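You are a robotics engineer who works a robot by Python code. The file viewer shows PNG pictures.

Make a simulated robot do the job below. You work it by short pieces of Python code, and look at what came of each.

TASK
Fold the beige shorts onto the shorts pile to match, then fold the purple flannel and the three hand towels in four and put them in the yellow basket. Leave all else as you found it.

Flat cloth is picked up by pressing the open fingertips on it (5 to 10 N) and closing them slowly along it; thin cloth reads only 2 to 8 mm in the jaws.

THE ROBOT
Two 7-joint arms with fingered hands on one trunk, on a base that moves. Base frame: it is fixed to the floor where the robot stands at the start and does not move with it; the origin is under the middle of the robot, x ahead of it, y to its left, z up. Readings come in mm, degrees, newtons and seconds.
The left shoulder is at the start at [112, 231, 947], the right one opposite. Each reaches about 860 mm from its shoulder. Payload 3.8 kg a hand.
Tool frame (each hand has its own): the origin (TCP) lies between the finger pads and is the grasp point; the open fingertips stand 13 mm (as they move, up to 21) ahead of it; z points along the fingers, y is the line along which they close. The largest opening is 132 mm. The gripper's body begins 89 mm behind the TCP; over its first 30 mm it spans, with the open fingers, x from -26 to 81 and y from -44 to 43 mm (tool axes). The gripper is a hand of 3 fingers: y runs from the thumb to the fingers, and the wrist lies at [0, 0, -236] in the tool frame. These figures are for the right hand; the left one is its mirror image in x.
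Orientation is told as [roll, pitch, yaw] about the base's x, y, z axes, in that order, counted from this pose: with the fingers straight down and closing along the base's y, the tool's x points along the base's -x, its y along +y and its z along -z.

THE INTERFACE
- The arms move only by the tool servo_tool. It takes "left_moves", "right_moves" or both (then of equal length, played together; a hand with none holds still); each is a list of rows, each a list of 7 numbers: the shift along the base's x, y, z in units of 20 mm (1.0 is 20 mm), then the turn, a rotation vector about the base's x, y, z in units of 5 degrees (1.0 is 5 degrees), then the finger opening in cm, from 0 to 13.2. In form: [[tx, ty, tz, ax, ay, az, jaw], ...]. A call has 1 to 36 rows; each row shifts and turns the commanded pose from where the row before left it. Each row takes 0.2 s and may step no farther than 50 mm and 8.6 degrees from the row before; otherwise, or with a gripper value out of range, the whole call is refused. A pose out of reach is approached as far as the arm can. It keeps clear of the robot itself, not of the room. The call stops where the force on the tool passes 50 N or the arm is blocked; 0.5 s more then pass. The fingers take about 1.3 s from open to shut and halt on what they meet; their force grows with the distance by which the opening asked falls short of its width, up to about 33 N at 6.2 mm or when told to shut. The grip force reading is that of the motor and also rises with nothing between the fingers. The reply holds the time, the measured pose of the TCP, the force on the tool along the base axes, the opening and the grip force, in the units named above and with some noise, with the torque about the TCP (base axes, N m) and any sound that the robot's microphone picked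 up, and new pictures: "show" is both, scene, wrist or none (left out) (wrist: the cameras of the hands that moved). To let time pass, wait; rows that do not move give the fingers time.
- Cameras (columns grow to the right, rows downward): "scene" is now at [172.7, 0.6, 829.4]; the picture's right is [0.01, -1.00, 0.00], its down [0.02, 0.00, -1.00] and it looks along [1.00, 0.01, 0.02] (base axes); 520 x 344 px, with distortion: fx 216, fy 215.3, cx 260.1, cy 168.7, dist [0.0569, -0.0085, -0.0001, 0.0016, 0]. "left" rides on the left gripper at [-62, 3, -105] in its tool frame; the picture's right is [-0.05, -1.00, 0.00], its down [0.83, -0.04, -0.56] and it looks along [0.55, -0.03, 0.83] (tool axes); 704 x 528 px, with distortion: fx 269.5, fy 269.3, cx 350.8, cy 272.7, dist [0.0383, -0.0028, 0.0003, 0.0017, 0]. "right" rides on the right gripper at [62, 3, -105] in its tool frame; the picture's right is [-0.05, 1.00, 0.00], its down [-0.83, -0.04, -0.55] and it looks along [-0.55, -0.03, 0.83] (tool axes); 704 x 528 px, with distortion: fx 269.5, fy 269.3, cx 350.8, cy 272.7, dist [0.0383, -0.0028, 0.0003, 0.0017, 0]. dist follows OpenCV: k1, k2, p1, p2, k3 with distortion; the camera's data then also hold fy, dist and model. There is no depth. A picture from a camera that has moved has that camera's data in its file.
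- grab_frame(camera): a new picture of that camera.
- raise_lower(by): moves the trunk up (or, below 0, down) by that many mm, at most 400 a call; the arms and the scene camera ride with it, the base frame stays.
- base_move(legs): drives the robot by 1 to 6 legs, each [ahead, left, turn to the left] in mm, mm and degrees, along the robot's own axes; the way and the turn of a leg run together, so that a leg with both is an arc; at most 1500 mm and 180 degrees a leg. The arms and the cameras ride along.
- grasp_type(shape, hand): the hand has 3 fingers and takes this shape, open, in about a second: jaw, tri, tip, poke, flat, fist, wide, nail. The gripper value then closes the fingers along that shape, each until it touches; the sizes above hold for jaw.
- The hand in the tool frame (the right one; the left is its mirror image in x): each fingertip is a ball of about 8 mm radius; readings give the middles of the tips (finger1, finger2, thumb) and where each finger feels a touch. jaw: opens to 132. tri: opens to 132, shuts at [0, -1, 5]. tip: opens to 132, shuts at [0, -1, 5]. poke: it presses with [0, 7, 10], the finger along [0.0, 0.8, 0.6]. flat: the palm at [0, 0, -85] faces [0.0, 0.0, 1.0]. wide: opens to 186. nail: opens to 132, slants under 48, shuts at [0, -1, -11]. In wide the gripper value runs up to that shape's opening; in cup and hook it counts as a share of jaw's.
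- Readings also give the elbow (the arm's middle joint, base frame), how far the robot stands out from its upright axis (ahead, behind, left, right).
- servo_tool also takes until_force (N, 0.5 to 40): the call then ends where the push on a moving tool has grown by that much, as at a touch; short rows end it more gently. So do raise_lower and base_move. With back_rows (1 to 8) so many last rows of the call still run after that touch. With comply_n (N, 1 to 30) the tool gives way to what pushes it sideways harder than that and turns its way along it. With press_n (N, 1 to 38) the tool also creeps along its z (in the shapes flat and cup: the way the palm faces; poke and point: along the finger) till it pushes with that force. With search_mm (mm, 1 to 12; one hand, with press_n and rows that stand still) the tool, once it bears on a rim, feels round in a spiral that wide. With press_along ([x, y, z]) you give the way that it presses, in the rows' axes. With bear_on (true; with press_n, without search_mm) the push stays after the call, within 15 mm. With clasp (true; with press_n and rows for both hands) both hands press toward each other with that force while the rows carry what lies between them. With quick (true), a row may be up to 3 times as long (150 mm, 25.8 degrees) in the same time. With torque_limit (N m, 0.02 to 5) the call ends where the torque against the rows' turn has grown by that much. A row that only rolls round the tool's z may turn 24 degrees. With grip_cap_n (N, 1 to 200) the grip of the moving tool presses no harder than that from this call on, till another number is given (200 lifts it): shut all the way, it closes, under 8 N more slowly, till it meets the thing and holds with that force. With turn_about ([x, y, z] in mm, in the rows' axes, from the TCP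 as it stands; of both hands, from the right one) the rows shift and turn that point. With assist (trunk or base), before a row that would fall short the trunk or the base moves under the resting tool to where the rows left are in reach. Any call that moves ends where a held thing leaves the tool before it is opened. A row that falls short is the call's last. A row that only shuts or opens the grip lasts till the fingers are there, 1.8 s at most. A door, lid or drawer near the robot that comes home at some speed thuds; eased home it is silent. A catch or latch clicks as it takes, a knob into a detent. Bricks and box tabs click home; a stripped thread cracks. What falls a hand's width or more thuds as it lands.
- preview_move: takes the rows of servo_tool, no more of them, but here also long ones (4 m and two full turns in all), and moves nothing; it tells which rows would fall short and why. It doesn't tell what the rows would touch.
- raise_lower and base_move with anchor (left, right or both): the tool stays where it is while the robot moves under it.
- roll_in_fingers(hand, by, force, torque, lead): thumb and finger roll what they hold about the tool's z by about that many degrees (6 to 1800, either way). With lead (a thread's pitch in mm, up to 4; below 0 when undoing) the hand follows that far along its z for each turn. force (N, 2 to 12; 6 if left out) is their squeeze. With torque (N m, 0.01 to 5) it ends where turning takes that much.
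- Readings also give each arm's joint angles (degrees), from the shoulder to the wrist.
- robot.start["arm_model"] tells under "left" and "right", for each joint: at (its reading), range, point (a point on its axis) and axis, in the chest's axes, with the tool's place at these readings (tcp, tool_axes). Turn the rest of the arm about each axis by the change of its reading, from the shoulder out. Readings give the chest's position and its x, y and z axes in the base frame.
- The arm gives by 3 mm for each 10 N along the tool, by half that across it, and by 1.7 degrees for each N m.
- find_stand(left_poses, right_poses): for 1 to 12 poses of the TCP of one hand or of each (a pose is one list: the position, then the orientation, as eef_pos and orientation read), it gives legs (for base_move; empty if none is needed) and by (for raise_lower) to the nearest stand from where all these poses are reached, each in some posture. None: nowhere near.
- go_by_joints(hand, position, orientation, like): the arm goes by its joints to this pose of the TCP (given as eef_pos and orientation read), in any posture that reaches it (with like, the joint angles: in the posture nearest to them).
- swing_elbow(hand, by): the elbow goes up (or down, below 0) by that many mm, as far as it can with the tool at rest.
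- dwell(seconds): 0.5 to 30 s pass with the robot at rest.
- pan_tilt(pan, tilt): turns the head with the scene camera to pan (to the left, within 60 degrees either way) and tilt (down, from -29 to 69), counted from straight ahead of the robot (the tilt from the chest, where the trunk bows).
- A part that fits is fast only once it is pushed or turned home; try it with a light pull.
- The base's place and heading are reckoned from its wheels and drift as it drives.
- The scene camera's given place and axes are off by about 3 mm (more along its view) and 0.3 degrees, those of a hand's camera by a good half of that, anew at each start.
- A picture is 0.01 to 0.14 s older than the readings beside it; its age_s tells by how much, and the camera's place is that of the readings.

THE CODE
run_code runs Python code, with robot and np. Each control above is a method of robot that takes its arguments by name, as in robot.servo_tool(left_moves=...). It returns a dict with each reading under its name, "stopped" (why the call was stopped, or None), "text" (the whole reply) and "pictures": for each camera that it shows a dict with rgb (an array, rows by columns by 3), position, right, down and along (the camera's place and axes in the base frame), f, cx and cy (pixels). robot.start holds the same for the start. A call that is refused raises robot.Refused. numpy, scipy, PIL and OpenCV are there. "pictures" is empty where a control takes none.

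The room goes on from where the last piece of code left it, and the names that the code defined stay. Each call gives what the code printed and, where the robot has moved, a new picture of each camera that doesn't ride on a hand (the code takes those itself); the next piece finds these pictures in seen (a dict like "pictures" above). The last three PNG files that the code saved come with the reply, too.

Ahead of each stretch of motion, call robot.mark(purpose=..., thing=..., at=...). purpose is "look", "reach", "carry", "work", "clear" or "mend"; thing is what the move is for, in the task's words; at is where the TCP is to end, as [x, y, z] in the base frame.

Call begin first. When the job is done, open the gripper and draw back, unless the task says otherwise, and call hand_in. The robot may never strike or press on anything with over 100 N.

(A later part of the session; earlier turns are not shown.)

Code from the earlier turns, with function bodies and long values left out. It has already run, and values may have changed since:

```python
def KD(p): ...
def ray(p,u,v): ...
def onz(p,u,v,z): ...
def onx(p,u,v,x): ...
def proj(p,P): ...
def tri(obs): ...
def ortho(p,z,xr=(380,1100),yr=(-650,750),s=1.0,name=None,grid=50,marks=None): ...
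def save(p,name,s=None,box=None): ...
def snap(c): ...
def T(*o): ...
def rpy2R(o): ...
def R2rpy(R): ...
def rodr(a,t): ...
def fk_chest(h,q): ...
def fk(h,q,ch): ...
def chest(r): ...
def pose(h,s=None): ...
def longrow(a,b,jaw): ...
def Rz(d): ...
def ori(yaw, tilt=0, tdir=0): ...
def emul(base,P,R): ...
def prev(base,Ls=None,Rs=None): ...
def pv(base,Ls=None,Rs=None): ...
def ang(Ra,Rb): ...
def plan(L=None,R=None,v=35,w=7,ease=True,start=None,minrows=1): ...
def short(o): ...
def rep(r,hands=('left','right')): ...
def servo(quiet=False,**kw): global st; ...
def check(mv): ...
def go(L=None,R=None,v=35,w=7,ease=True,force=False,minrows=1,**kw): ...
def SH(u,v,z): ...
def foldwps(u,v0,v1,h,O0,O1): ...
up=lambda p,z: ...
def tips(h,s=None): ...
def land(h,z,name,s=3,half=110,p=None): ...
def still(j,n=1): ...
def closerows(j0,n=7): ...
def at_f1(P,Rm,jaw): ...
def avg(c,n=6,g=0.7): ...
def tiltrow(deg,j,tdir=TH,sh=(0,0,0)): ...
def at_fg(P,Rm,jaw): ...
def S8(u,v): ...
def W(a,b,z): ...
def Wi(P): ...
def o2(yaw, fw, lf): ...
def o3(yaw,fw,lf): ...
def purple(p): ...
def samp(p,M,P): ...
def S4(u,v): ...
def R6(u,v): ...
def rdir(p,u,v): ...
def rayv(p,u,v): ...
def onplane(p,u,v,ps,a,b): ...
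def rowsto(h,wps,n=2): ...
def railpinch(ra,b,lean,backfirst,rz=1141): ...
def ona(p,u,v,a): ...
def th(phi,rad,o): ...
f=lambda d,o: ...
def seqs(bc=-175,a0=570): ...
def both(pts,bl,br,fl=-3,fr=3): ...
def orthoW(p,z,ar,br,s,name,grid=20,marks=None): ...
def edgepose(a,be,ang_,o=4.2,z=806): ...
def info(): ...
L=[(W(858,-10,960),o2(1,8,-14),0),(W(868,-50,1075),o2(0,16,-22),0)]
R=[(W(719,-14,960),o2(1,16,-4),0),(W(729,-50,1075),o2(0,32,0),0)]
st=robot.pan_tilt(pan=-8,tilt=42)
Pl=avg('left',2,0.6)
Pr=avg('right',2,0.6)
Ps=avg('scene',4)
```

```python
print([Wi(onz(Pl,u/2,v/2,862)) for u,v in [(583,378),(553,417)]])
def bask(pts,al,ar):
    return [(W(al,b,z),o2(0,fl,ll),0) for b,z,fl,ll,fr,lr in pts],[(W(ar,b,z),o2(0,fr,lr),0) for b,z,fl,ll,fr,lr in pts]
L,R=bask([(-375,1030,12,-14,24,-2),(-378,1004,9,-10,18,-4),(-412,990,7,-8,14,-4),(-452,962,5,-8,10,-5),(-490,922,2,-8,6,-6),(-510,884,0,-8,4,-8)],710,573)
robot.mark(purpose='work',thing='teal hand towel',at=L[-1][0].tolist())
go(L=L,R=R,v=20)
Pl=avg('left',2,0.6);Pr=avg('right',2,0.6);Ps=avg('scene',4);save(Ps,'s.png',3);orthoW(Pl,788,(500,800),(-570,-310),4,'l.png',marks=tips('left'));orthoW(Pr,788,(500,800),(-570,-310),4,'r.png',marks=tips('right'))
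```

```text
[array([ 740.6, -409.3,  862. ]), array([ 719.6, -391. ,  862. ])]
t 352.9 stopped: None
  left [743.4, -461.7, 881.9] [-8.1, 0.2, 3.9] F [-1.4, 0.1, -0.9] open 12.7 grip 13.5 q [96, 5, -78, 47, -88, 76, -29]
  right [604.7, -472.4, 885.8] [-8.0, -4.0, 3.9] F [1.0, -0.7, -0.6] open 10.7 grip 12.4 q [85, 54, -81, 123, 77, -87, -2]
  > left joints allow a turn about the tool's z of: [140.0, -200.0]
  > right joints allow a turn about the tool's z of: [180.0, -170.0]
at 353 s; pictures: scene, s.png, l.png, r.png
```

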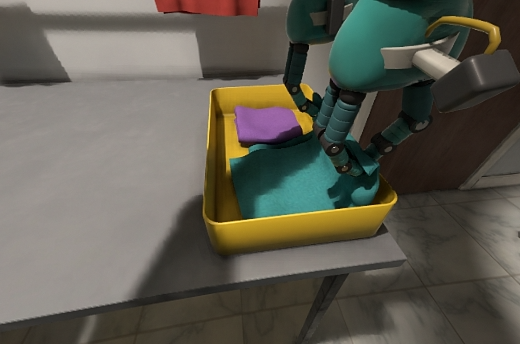

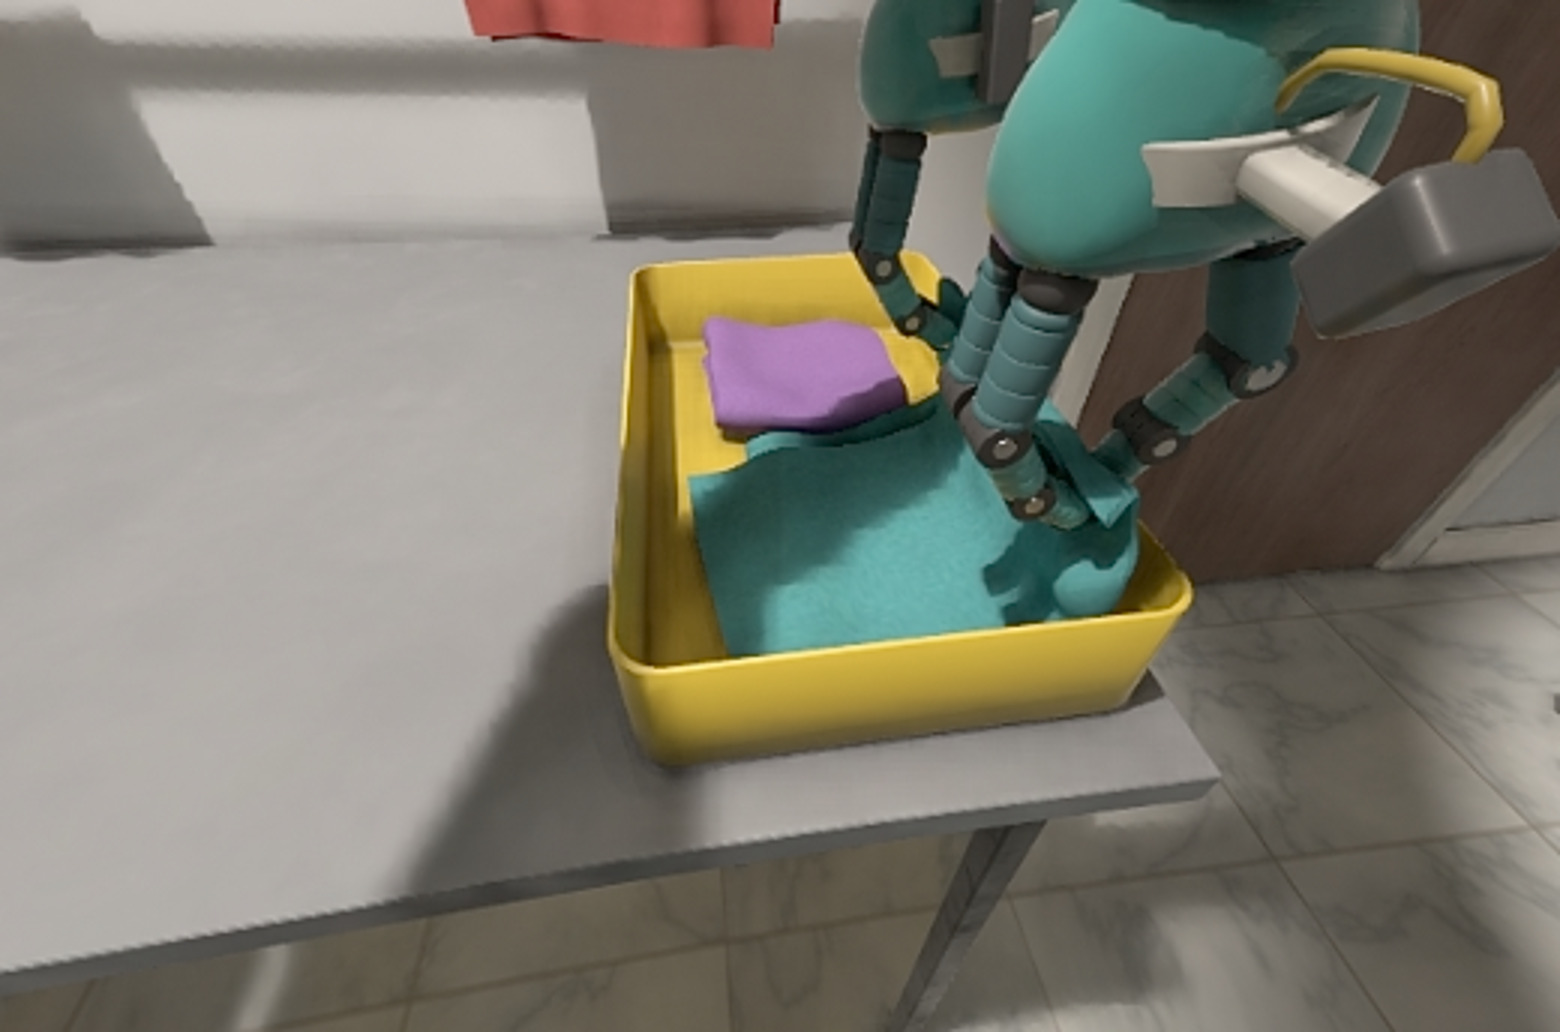

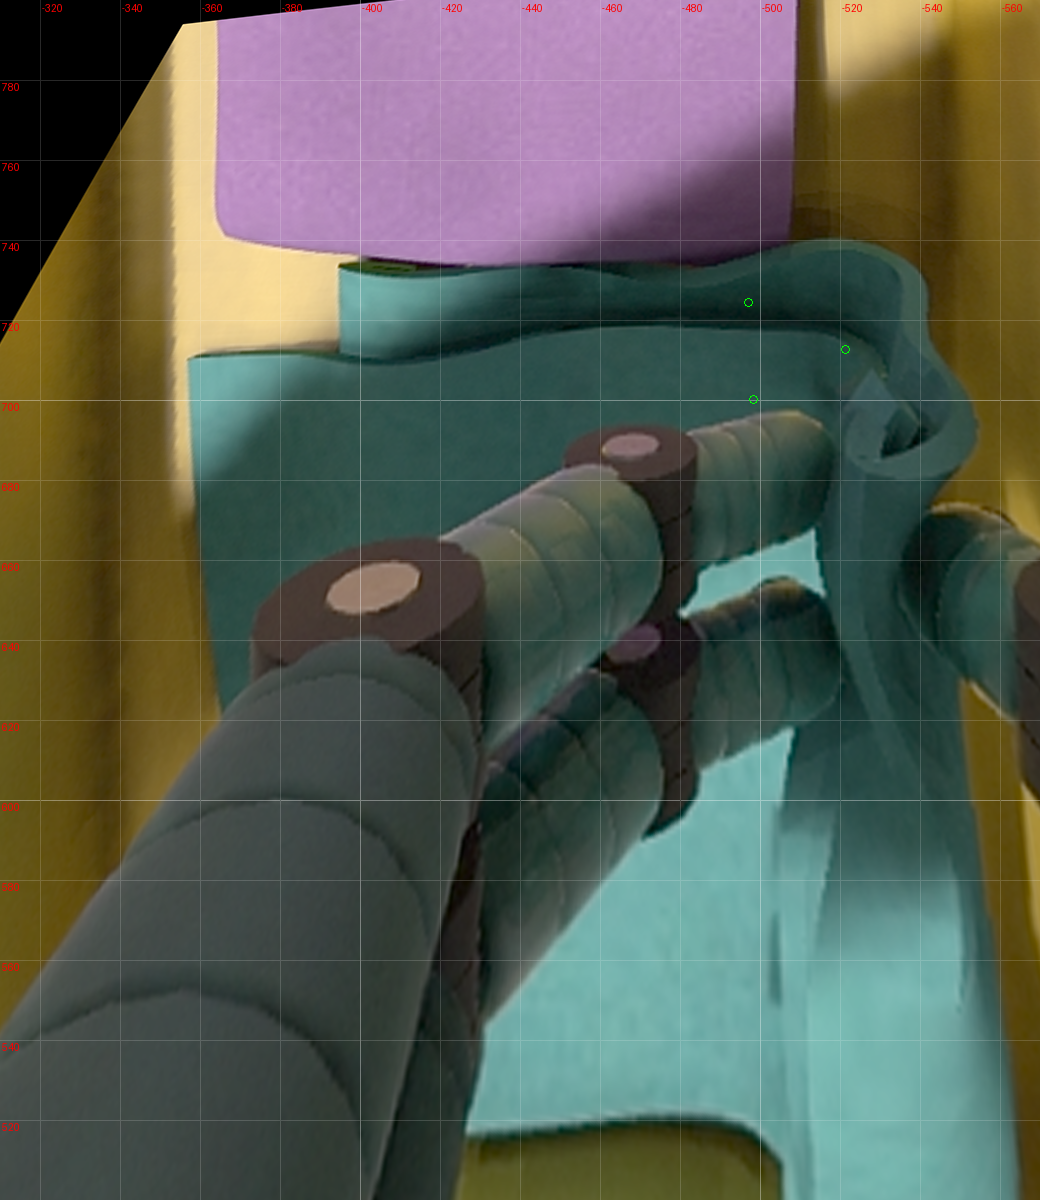

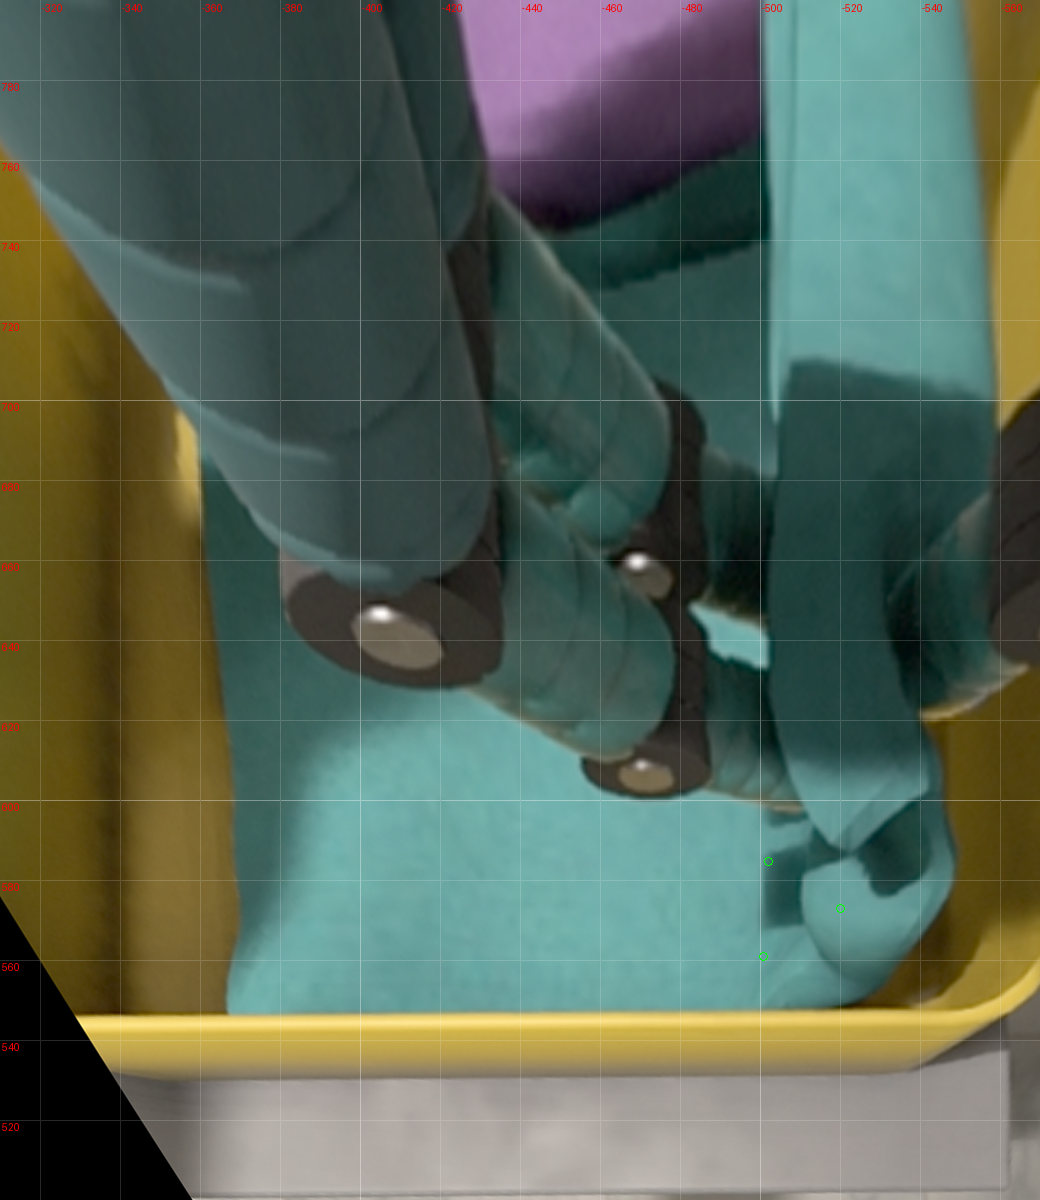

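```python
Pl=avg('left',8,0.55);Ps=avg('scene',10,0.55)
uv=proj(Pl,W(725,-405,790)[None])[0].astype(int);print(uv)
save(Pl,'l.png',9,box=(uv[0]-80,uv[1]-50,uv[0]+80,uv[1]+50));save(Ps,'s.png',14,box=(220,125,320,185))
```

```text
[170 166]
at 353 s; pictures: l.png, s.png
```

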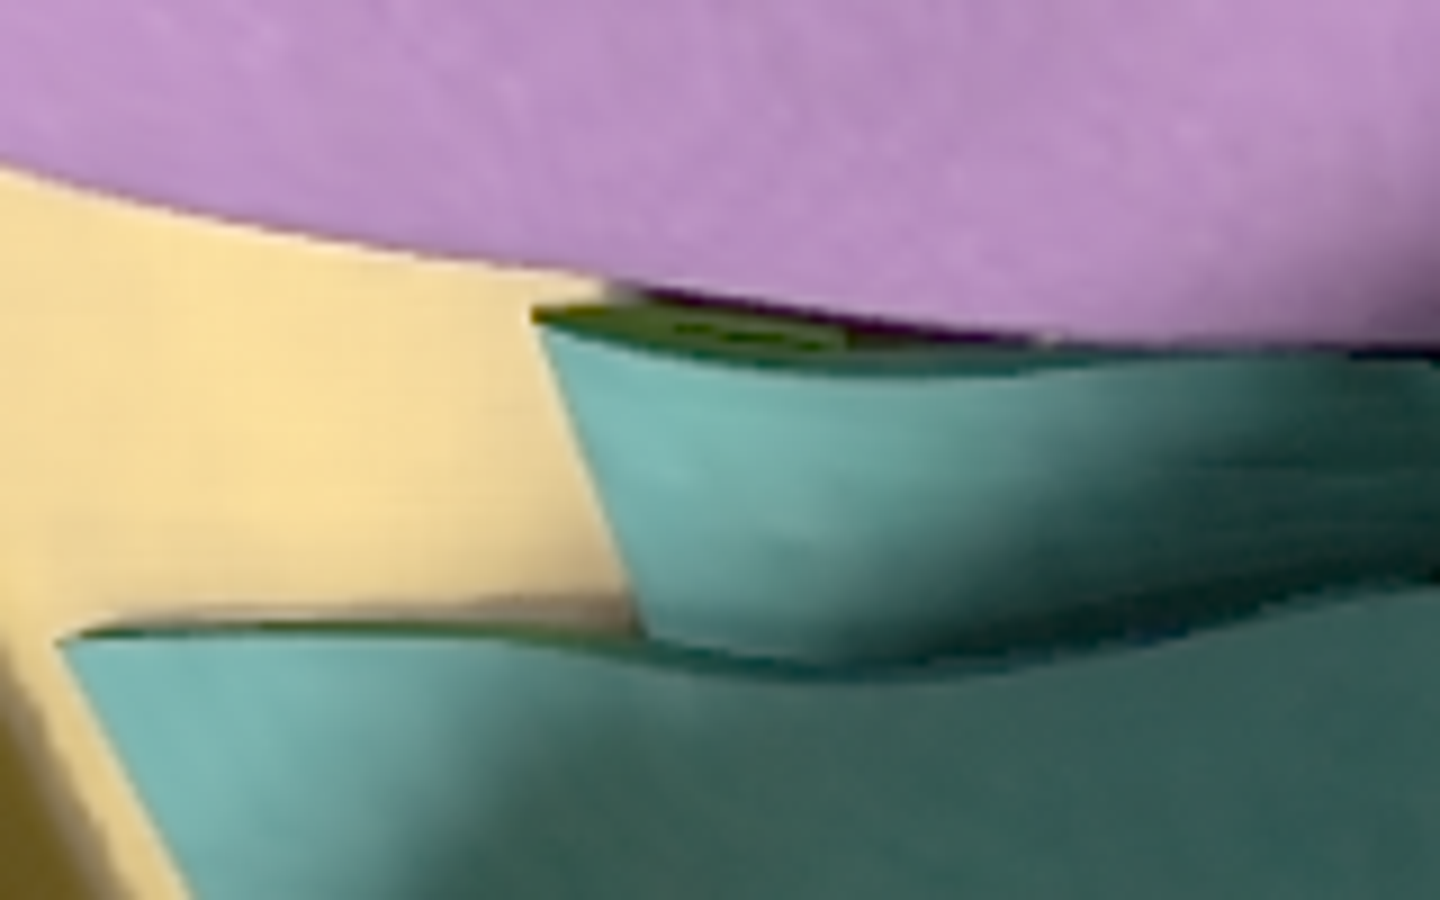

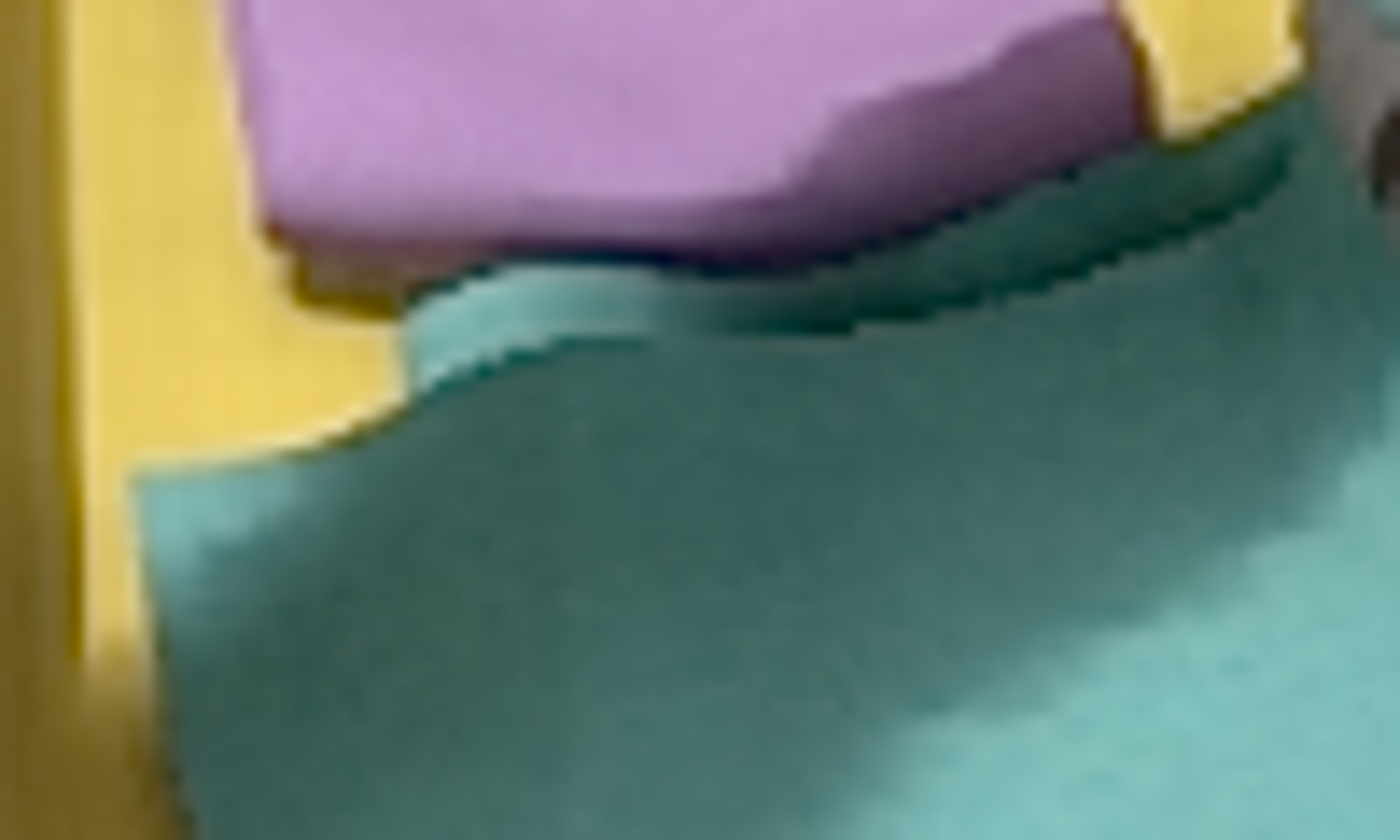

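```python
L,R=bask([(-455,985,7,-8,14,-4),(-380,1075,15,-18,30,0),(-305,1088,16,-18,32,0),(-305,1052,14,-14,28,0),(-360,1038,12,-12,24,-2),(-420,1003,8,-8,16,-4),(-475,950,4,-8,9,-5),(-508,902,1,-8,5,-7),(-518,884,0,-8,4,-8)],711,575)
robot.mark(purpose='mend',thing='teal hand towel',at=L[-1][0].tolist())
go(L=L,R=R,v=24)
Pl=avg('left',2,0.6);Pr=avg('right',2,0.6);Ps=avg('scene',4);save(Ps,'s.png',6,box=(180,60,420,270));orthoW(Pl,788,(500,800),(-570,-310),4,'l.png',marks=tips('left'));orthoW(Pr,788,(500,800),(-570,-310),4,'r.png',marks=tips('right'))
```

```text
t 359.2 stopped: None
  left [742.4, -469.9, 885.6] [-7.9, -0.4, 3.4] F [0.0, 0.2, -0.2] open 9.2 grip 13.5 q [97, 3, -78, 46, -88, 76, -30]
  right [607.9, -479.9, 883.6] [-8.0, -4.2, 4.2] F [-0.7, -0.2, 0.3] open 10.6 grip 13.2 q [84, 55, -81, 123, 77, -87, -3]
  > left joints allow a turn about the tool's z of: [140.0, -200.0]
  > right joints allow a turn about the tool's z of: [180.0, -170.0]
at 359 s; pictures: scene, s.png, l.png, r.png
```

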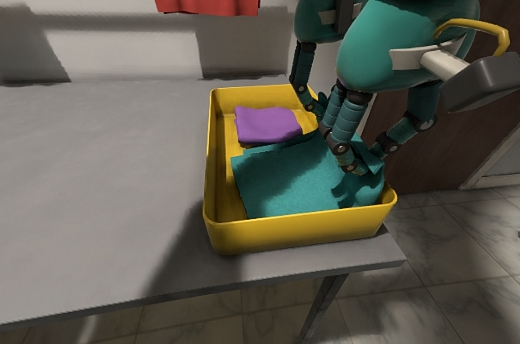

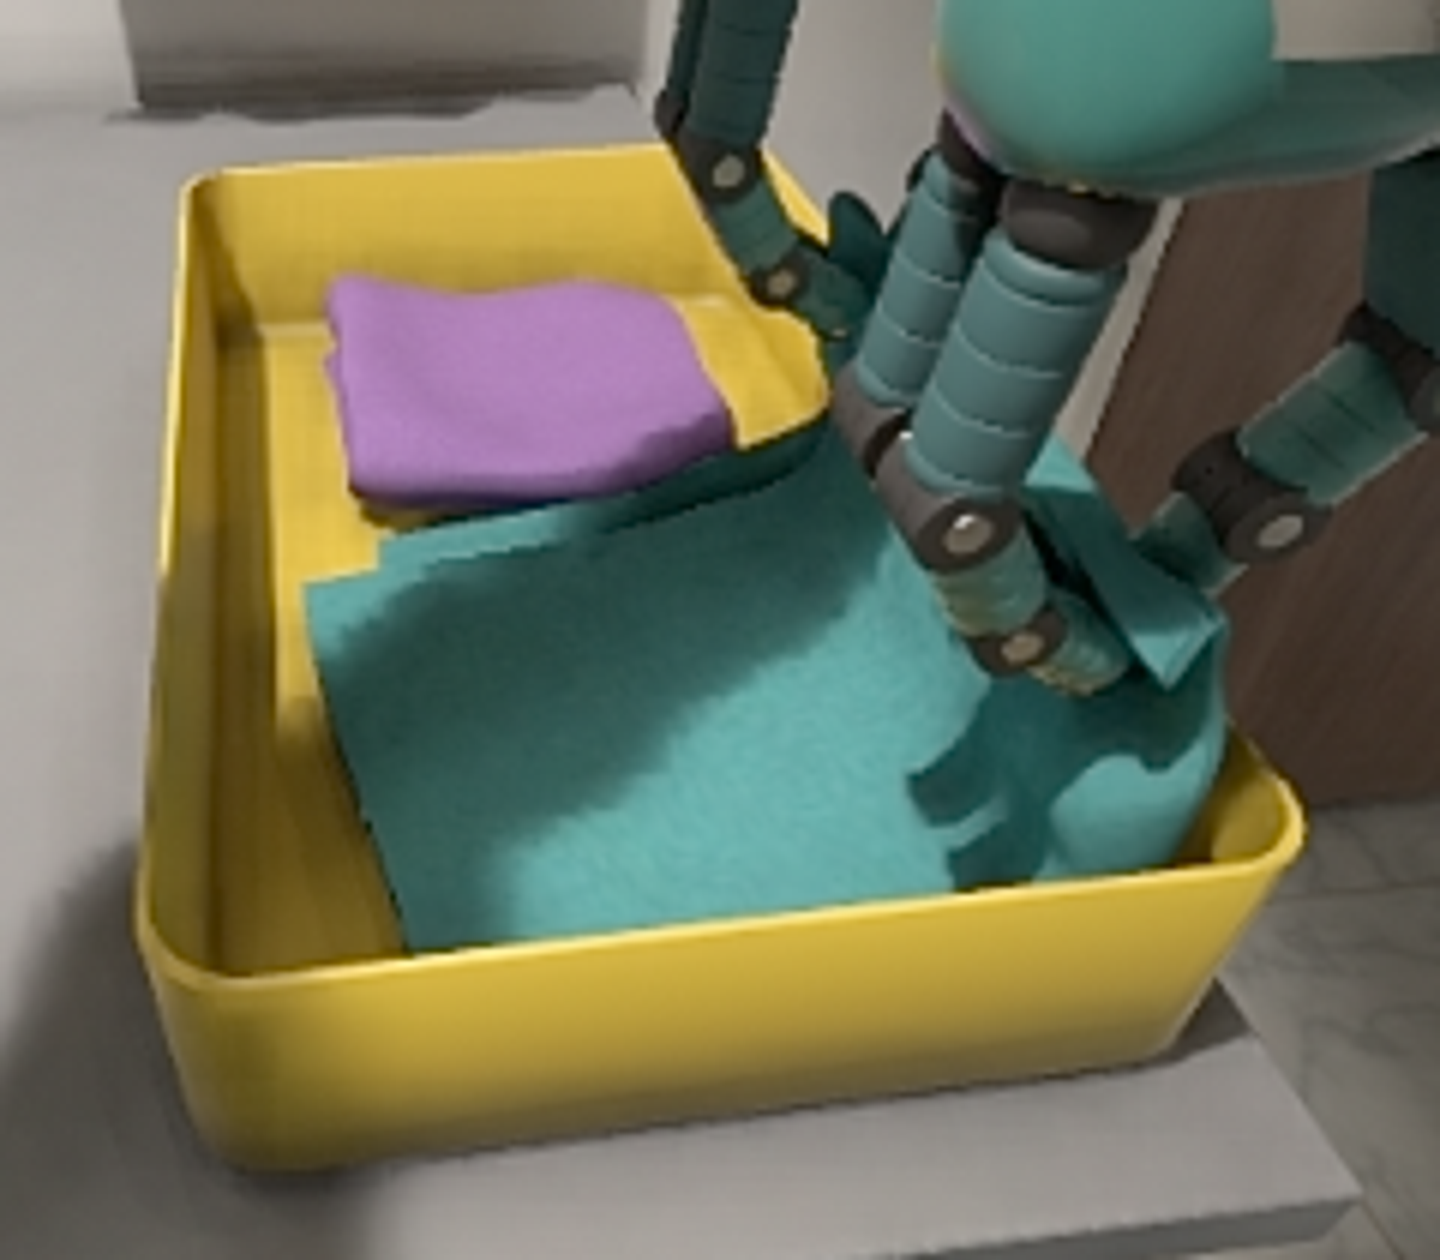

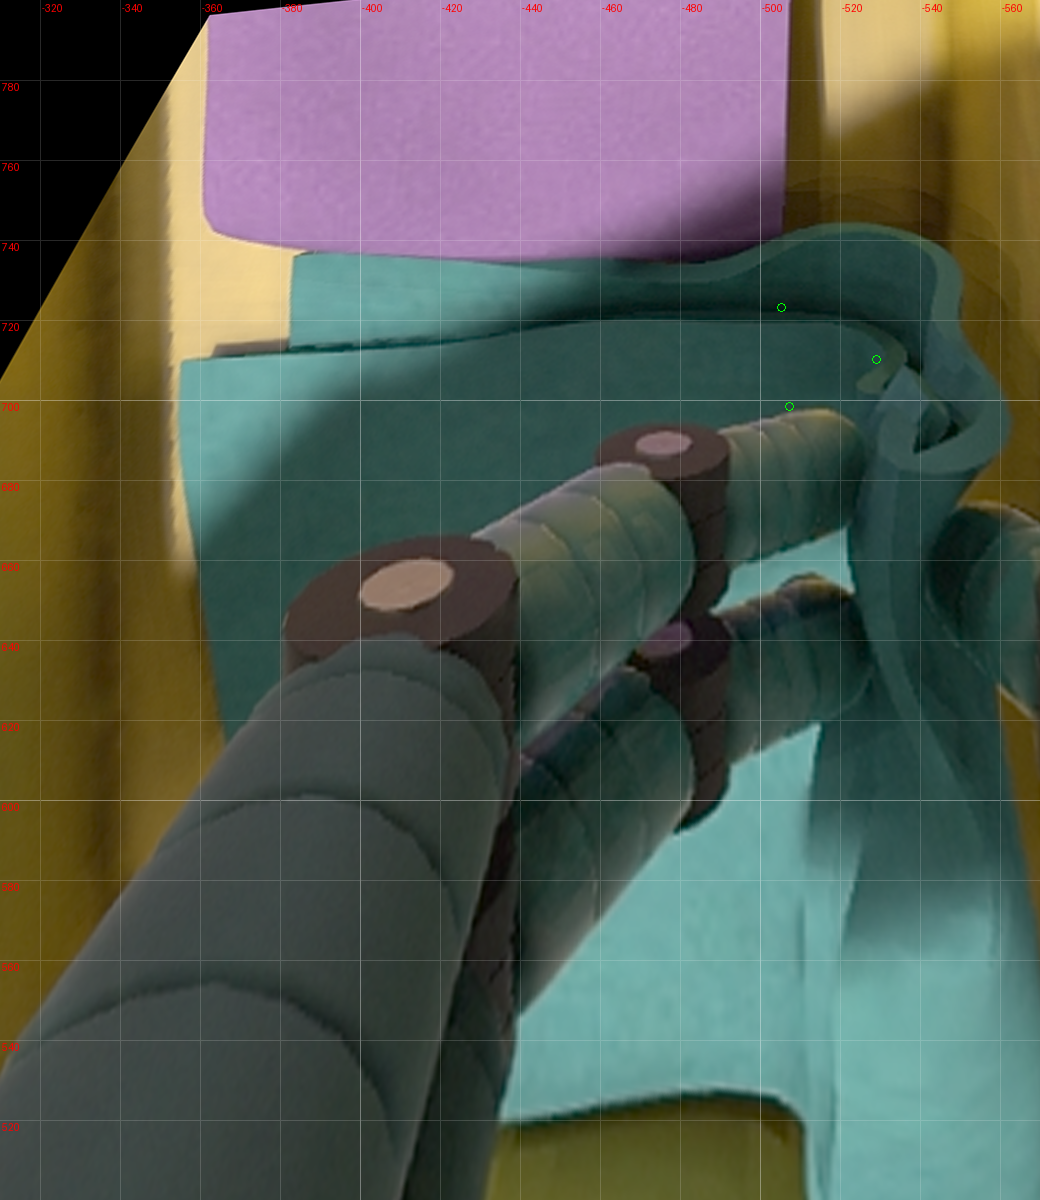

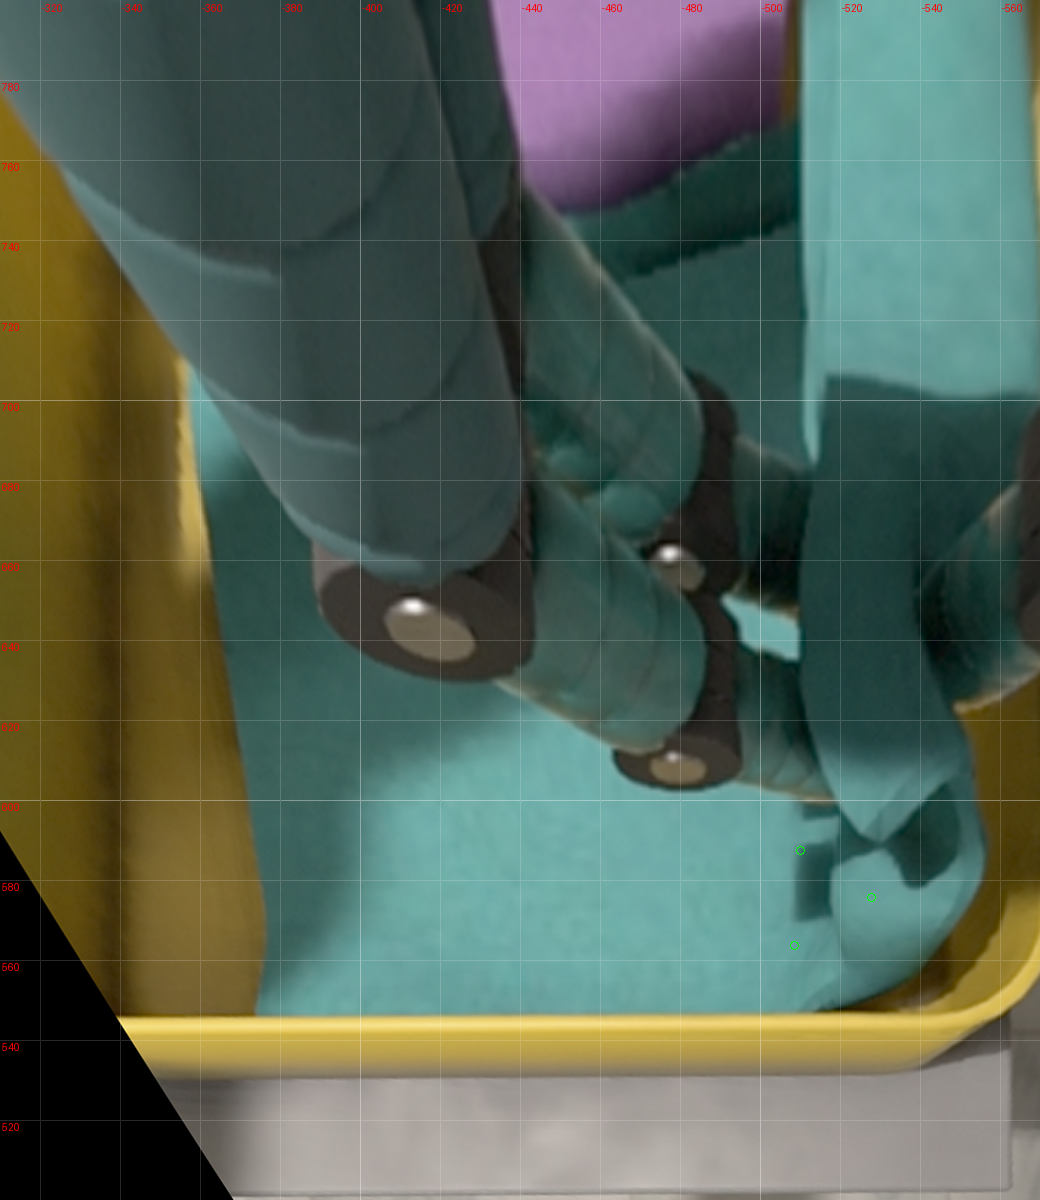

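```python
L=[(W(712,-478,872),o2(0,0,-8),0),(W(712,-432,846),o2(0,0,-7),0),(W(712,-402,820),o2(0,0,-5),0)]
R=[(W(575,-478,872),o2(0,3,-8),0),(W(575,-434,846),o2(0,2,-7),0),(W(575,-406,820),o2(0,2,-5),0)]
robot.mark(purpose='work',thing='teal hand towel',at=L[-1][0].tolist())
go(L=L,R=R,v=18)
Pl=avg('left',2,0.6);Pr=avg('right',2,0.6);Ps=avg('scene',4);save(Ps,'s.png',6,box=(180,60,420,270));orthoW(Pl,795,(560,800),(-570,-310),4,'l.png',marks=tips('left'));orthoW(Pr,795,(500,740),(-570,-310),4,'r.png',marks=tips('right'))
```

```text
t 361.7 stopped: None
  left [735.4, -356.9, 820.6] [-5.3, 0.1, 3.9] F [-0.4, 0.3, -0.2] open 9.3 grip 12.8 q [88, 20, -82, 65, -93, 72, -28]
  right [600.7, -366.9, 818.7] [-5.0, -1.9, 3.6] F [1.0, -0.5, 0.0] open 10.6 grip 13.0 q [82, 34, -84, 107, 73, -84, 2]
  > left joints allow a turn about the tool's z of: [140.0, -200.0]
  > right joints allow a turn about the tool's z of: [180.0, -170.0]
at 362 s; pictures: scene, s.png, l.png, r.png
```

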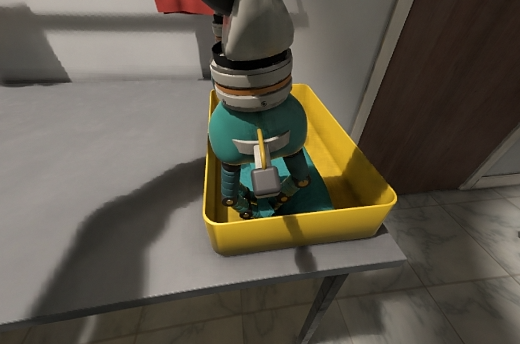

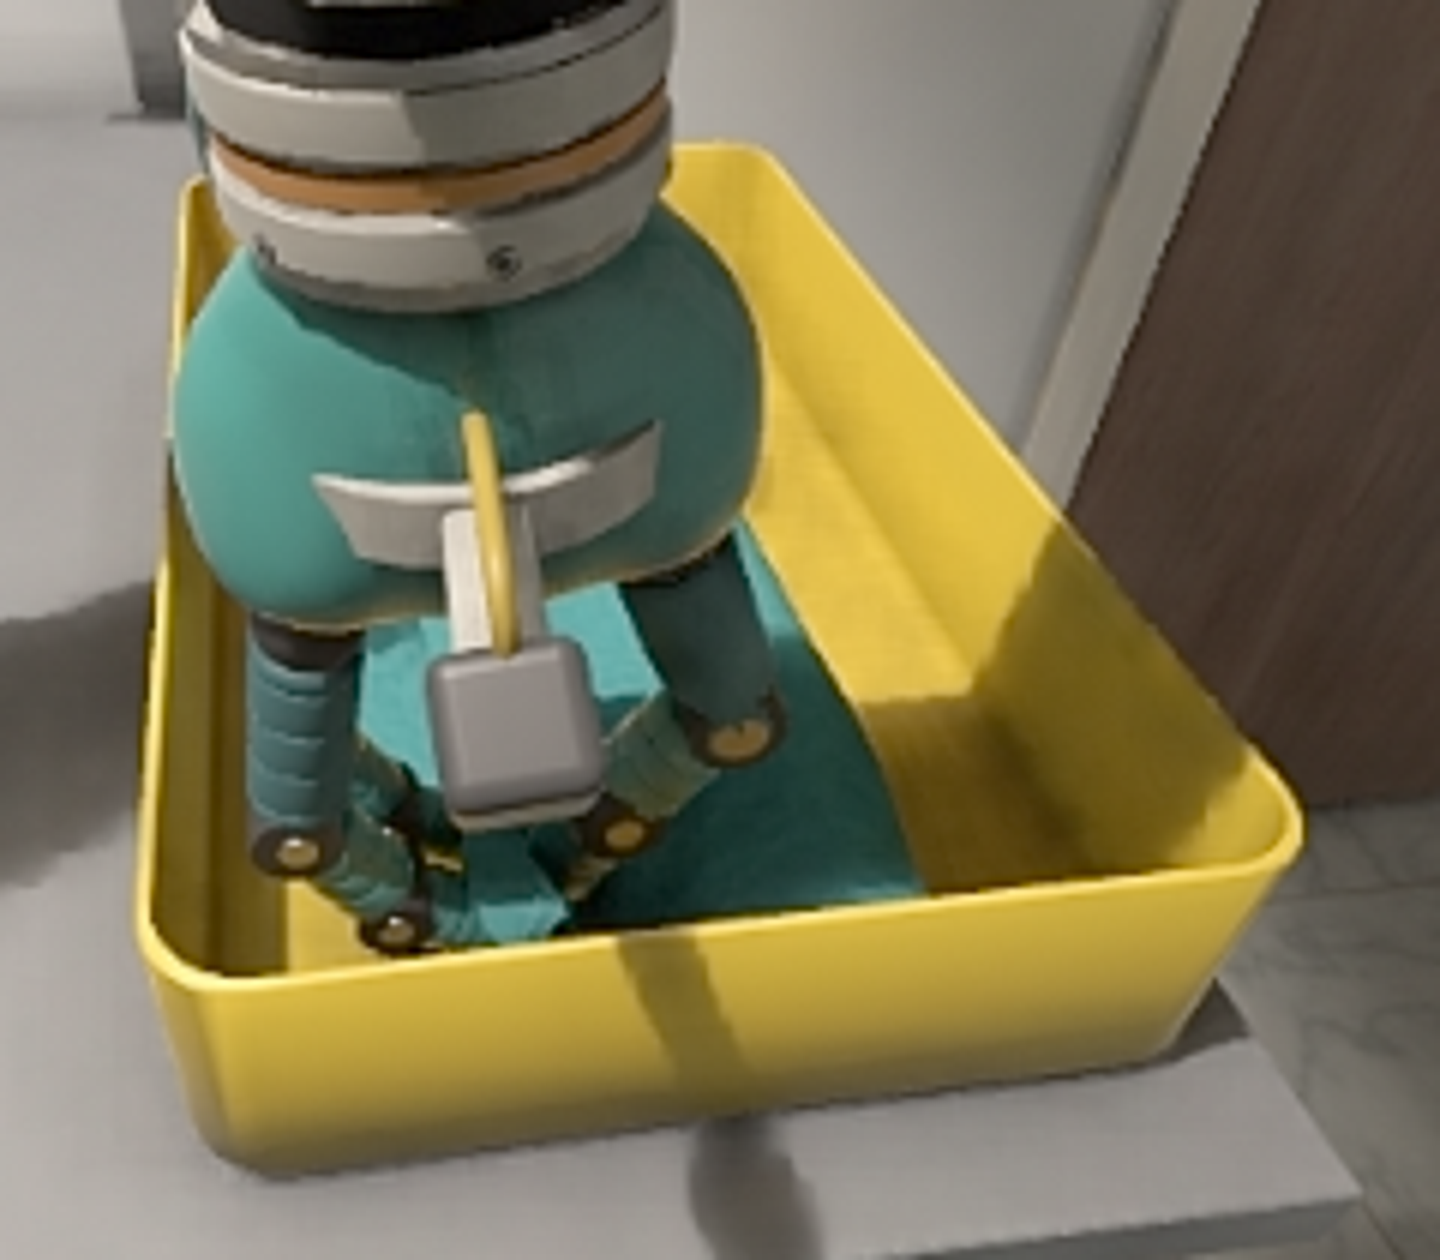

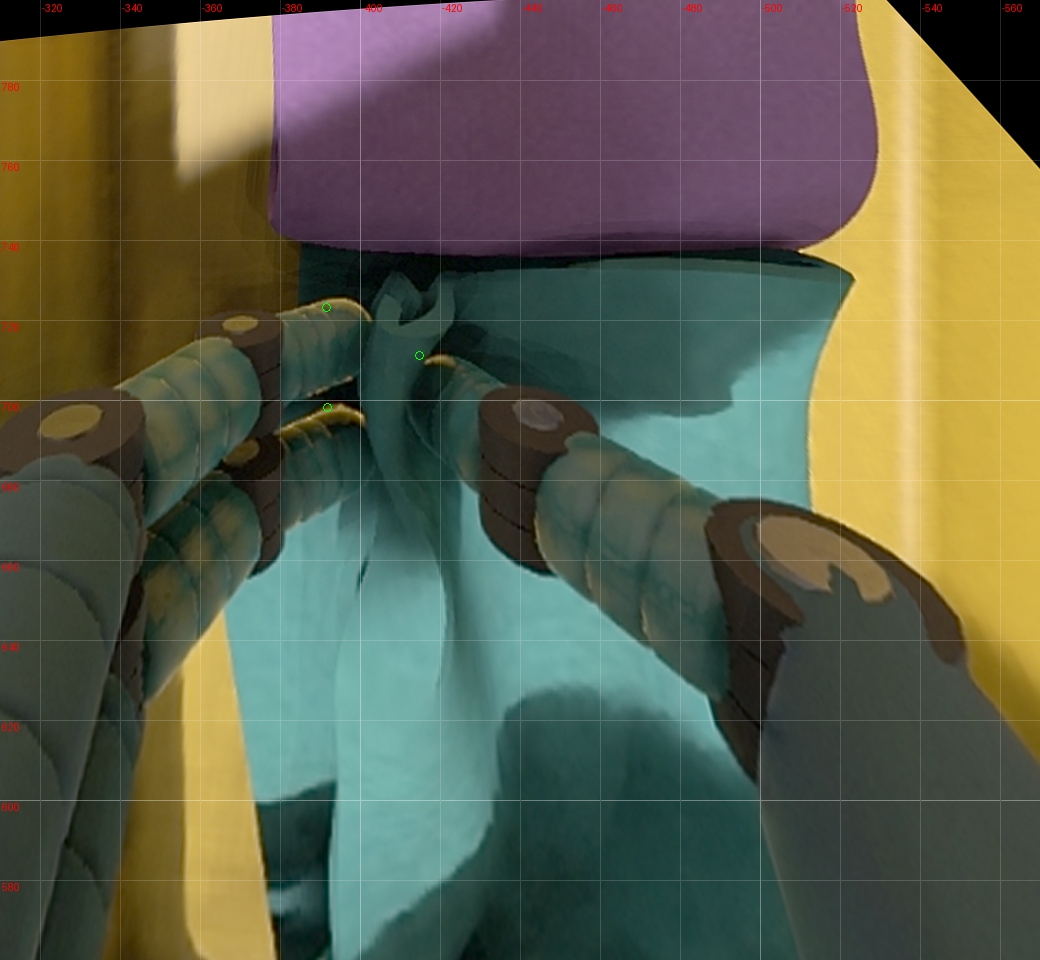

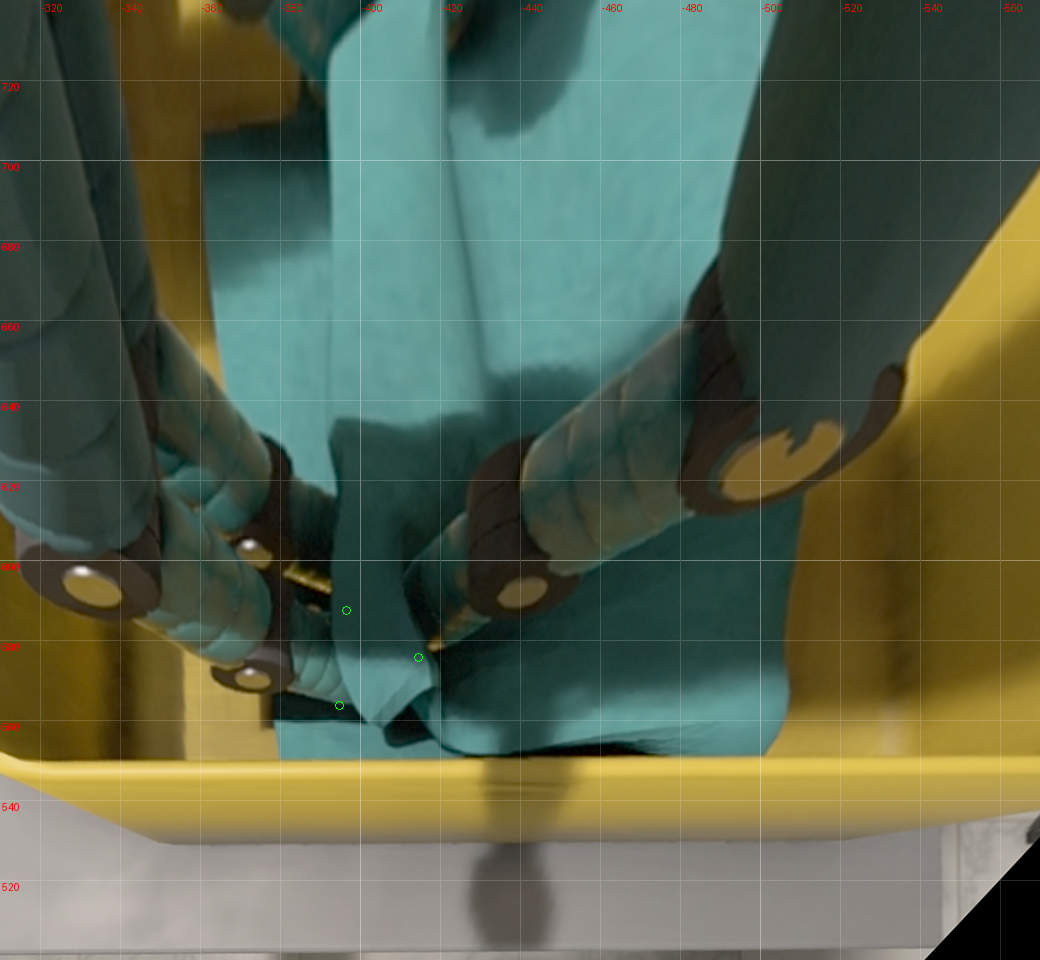

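```python
robot.mark(purpose='clear',thing='teal hand towel',at=W(715,-370,930).tolist())
go(L=[(W(712,-391,825),o2(0,0,-4),0)],R=[(W(575,-398,824),o2(0,2,-4),0)],v=10)
go(L=[(W(712,-392,831),None,2.8),(W(712,-384,852),None,3.6),(W(714,-372,885),o2(0,2,-6),4.2),(W(730,-350,950),o2(-10,10,-12),4.5)],
   R=[(W(575,-398,830),None,2.8),(W(575,-388,851),None,3.6),(W(577,-378,885),o2(0,5,-4),4.2),(W(585,-440,960),o2(10,18,0),4.5)],v=20,minrows=13)
Pl=avg('left',3,0.6);Pr=avg('right',3,0.6);Ps=avg('scene',4,0.6);save(Ps,'s.png',6,box=(180,60,420,270));orthoW(Pl,800,(500,800),(-570,-310),4,'l.png');orthoW(Pr,800,(500,800),(-570,-310),4,'r.png')
```

```text
t 363.1 stopped: None
  left [737.5, -344.1, 824.7] [-4.2, 0.0, 3.7] F [-2.2, -0.5, 0.3] open 9.3 grip 12.7 q [88, 21, -83, 66, -93, 73, -27]
  right [600.1, -360.8, 824.2] [-4.2, -2.1, 3.6] F [1.9, -0.6, 0.2] open 10.6 grip 12.8 q [82, 34, -84, 107, 73, -84, 2]
  > left joints allow a turn about the tool's z of: [140.0, -200.0]
  > right joints allow a turn about the tool's z of: [180.0, -170.0]
t 366.2 stopped: None
  left [751.2, -303.4, 950.1] [-10.0, -12.0, -5.1] F [1.3, -0.4, -0.2] open 45.0 grip 0.0 q [93, 40, -76, 89, -94, 71, -31]
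  right [611.6, -400.1, 959.7] [-3.0, -17.4, 14.5] F [0.0, 0.1, -0.1] open 43.3 grip 0.0 q [92, 50, -76, 130, 73, -88, 1]
  > left joints allow a turn about the tool's z of: [140.0, -200.0]
  > right joints allow a turn about the tool's z of: [180.0, -180.0]
at 366 s; pictures: scene, s.png, l.png, r.png
```

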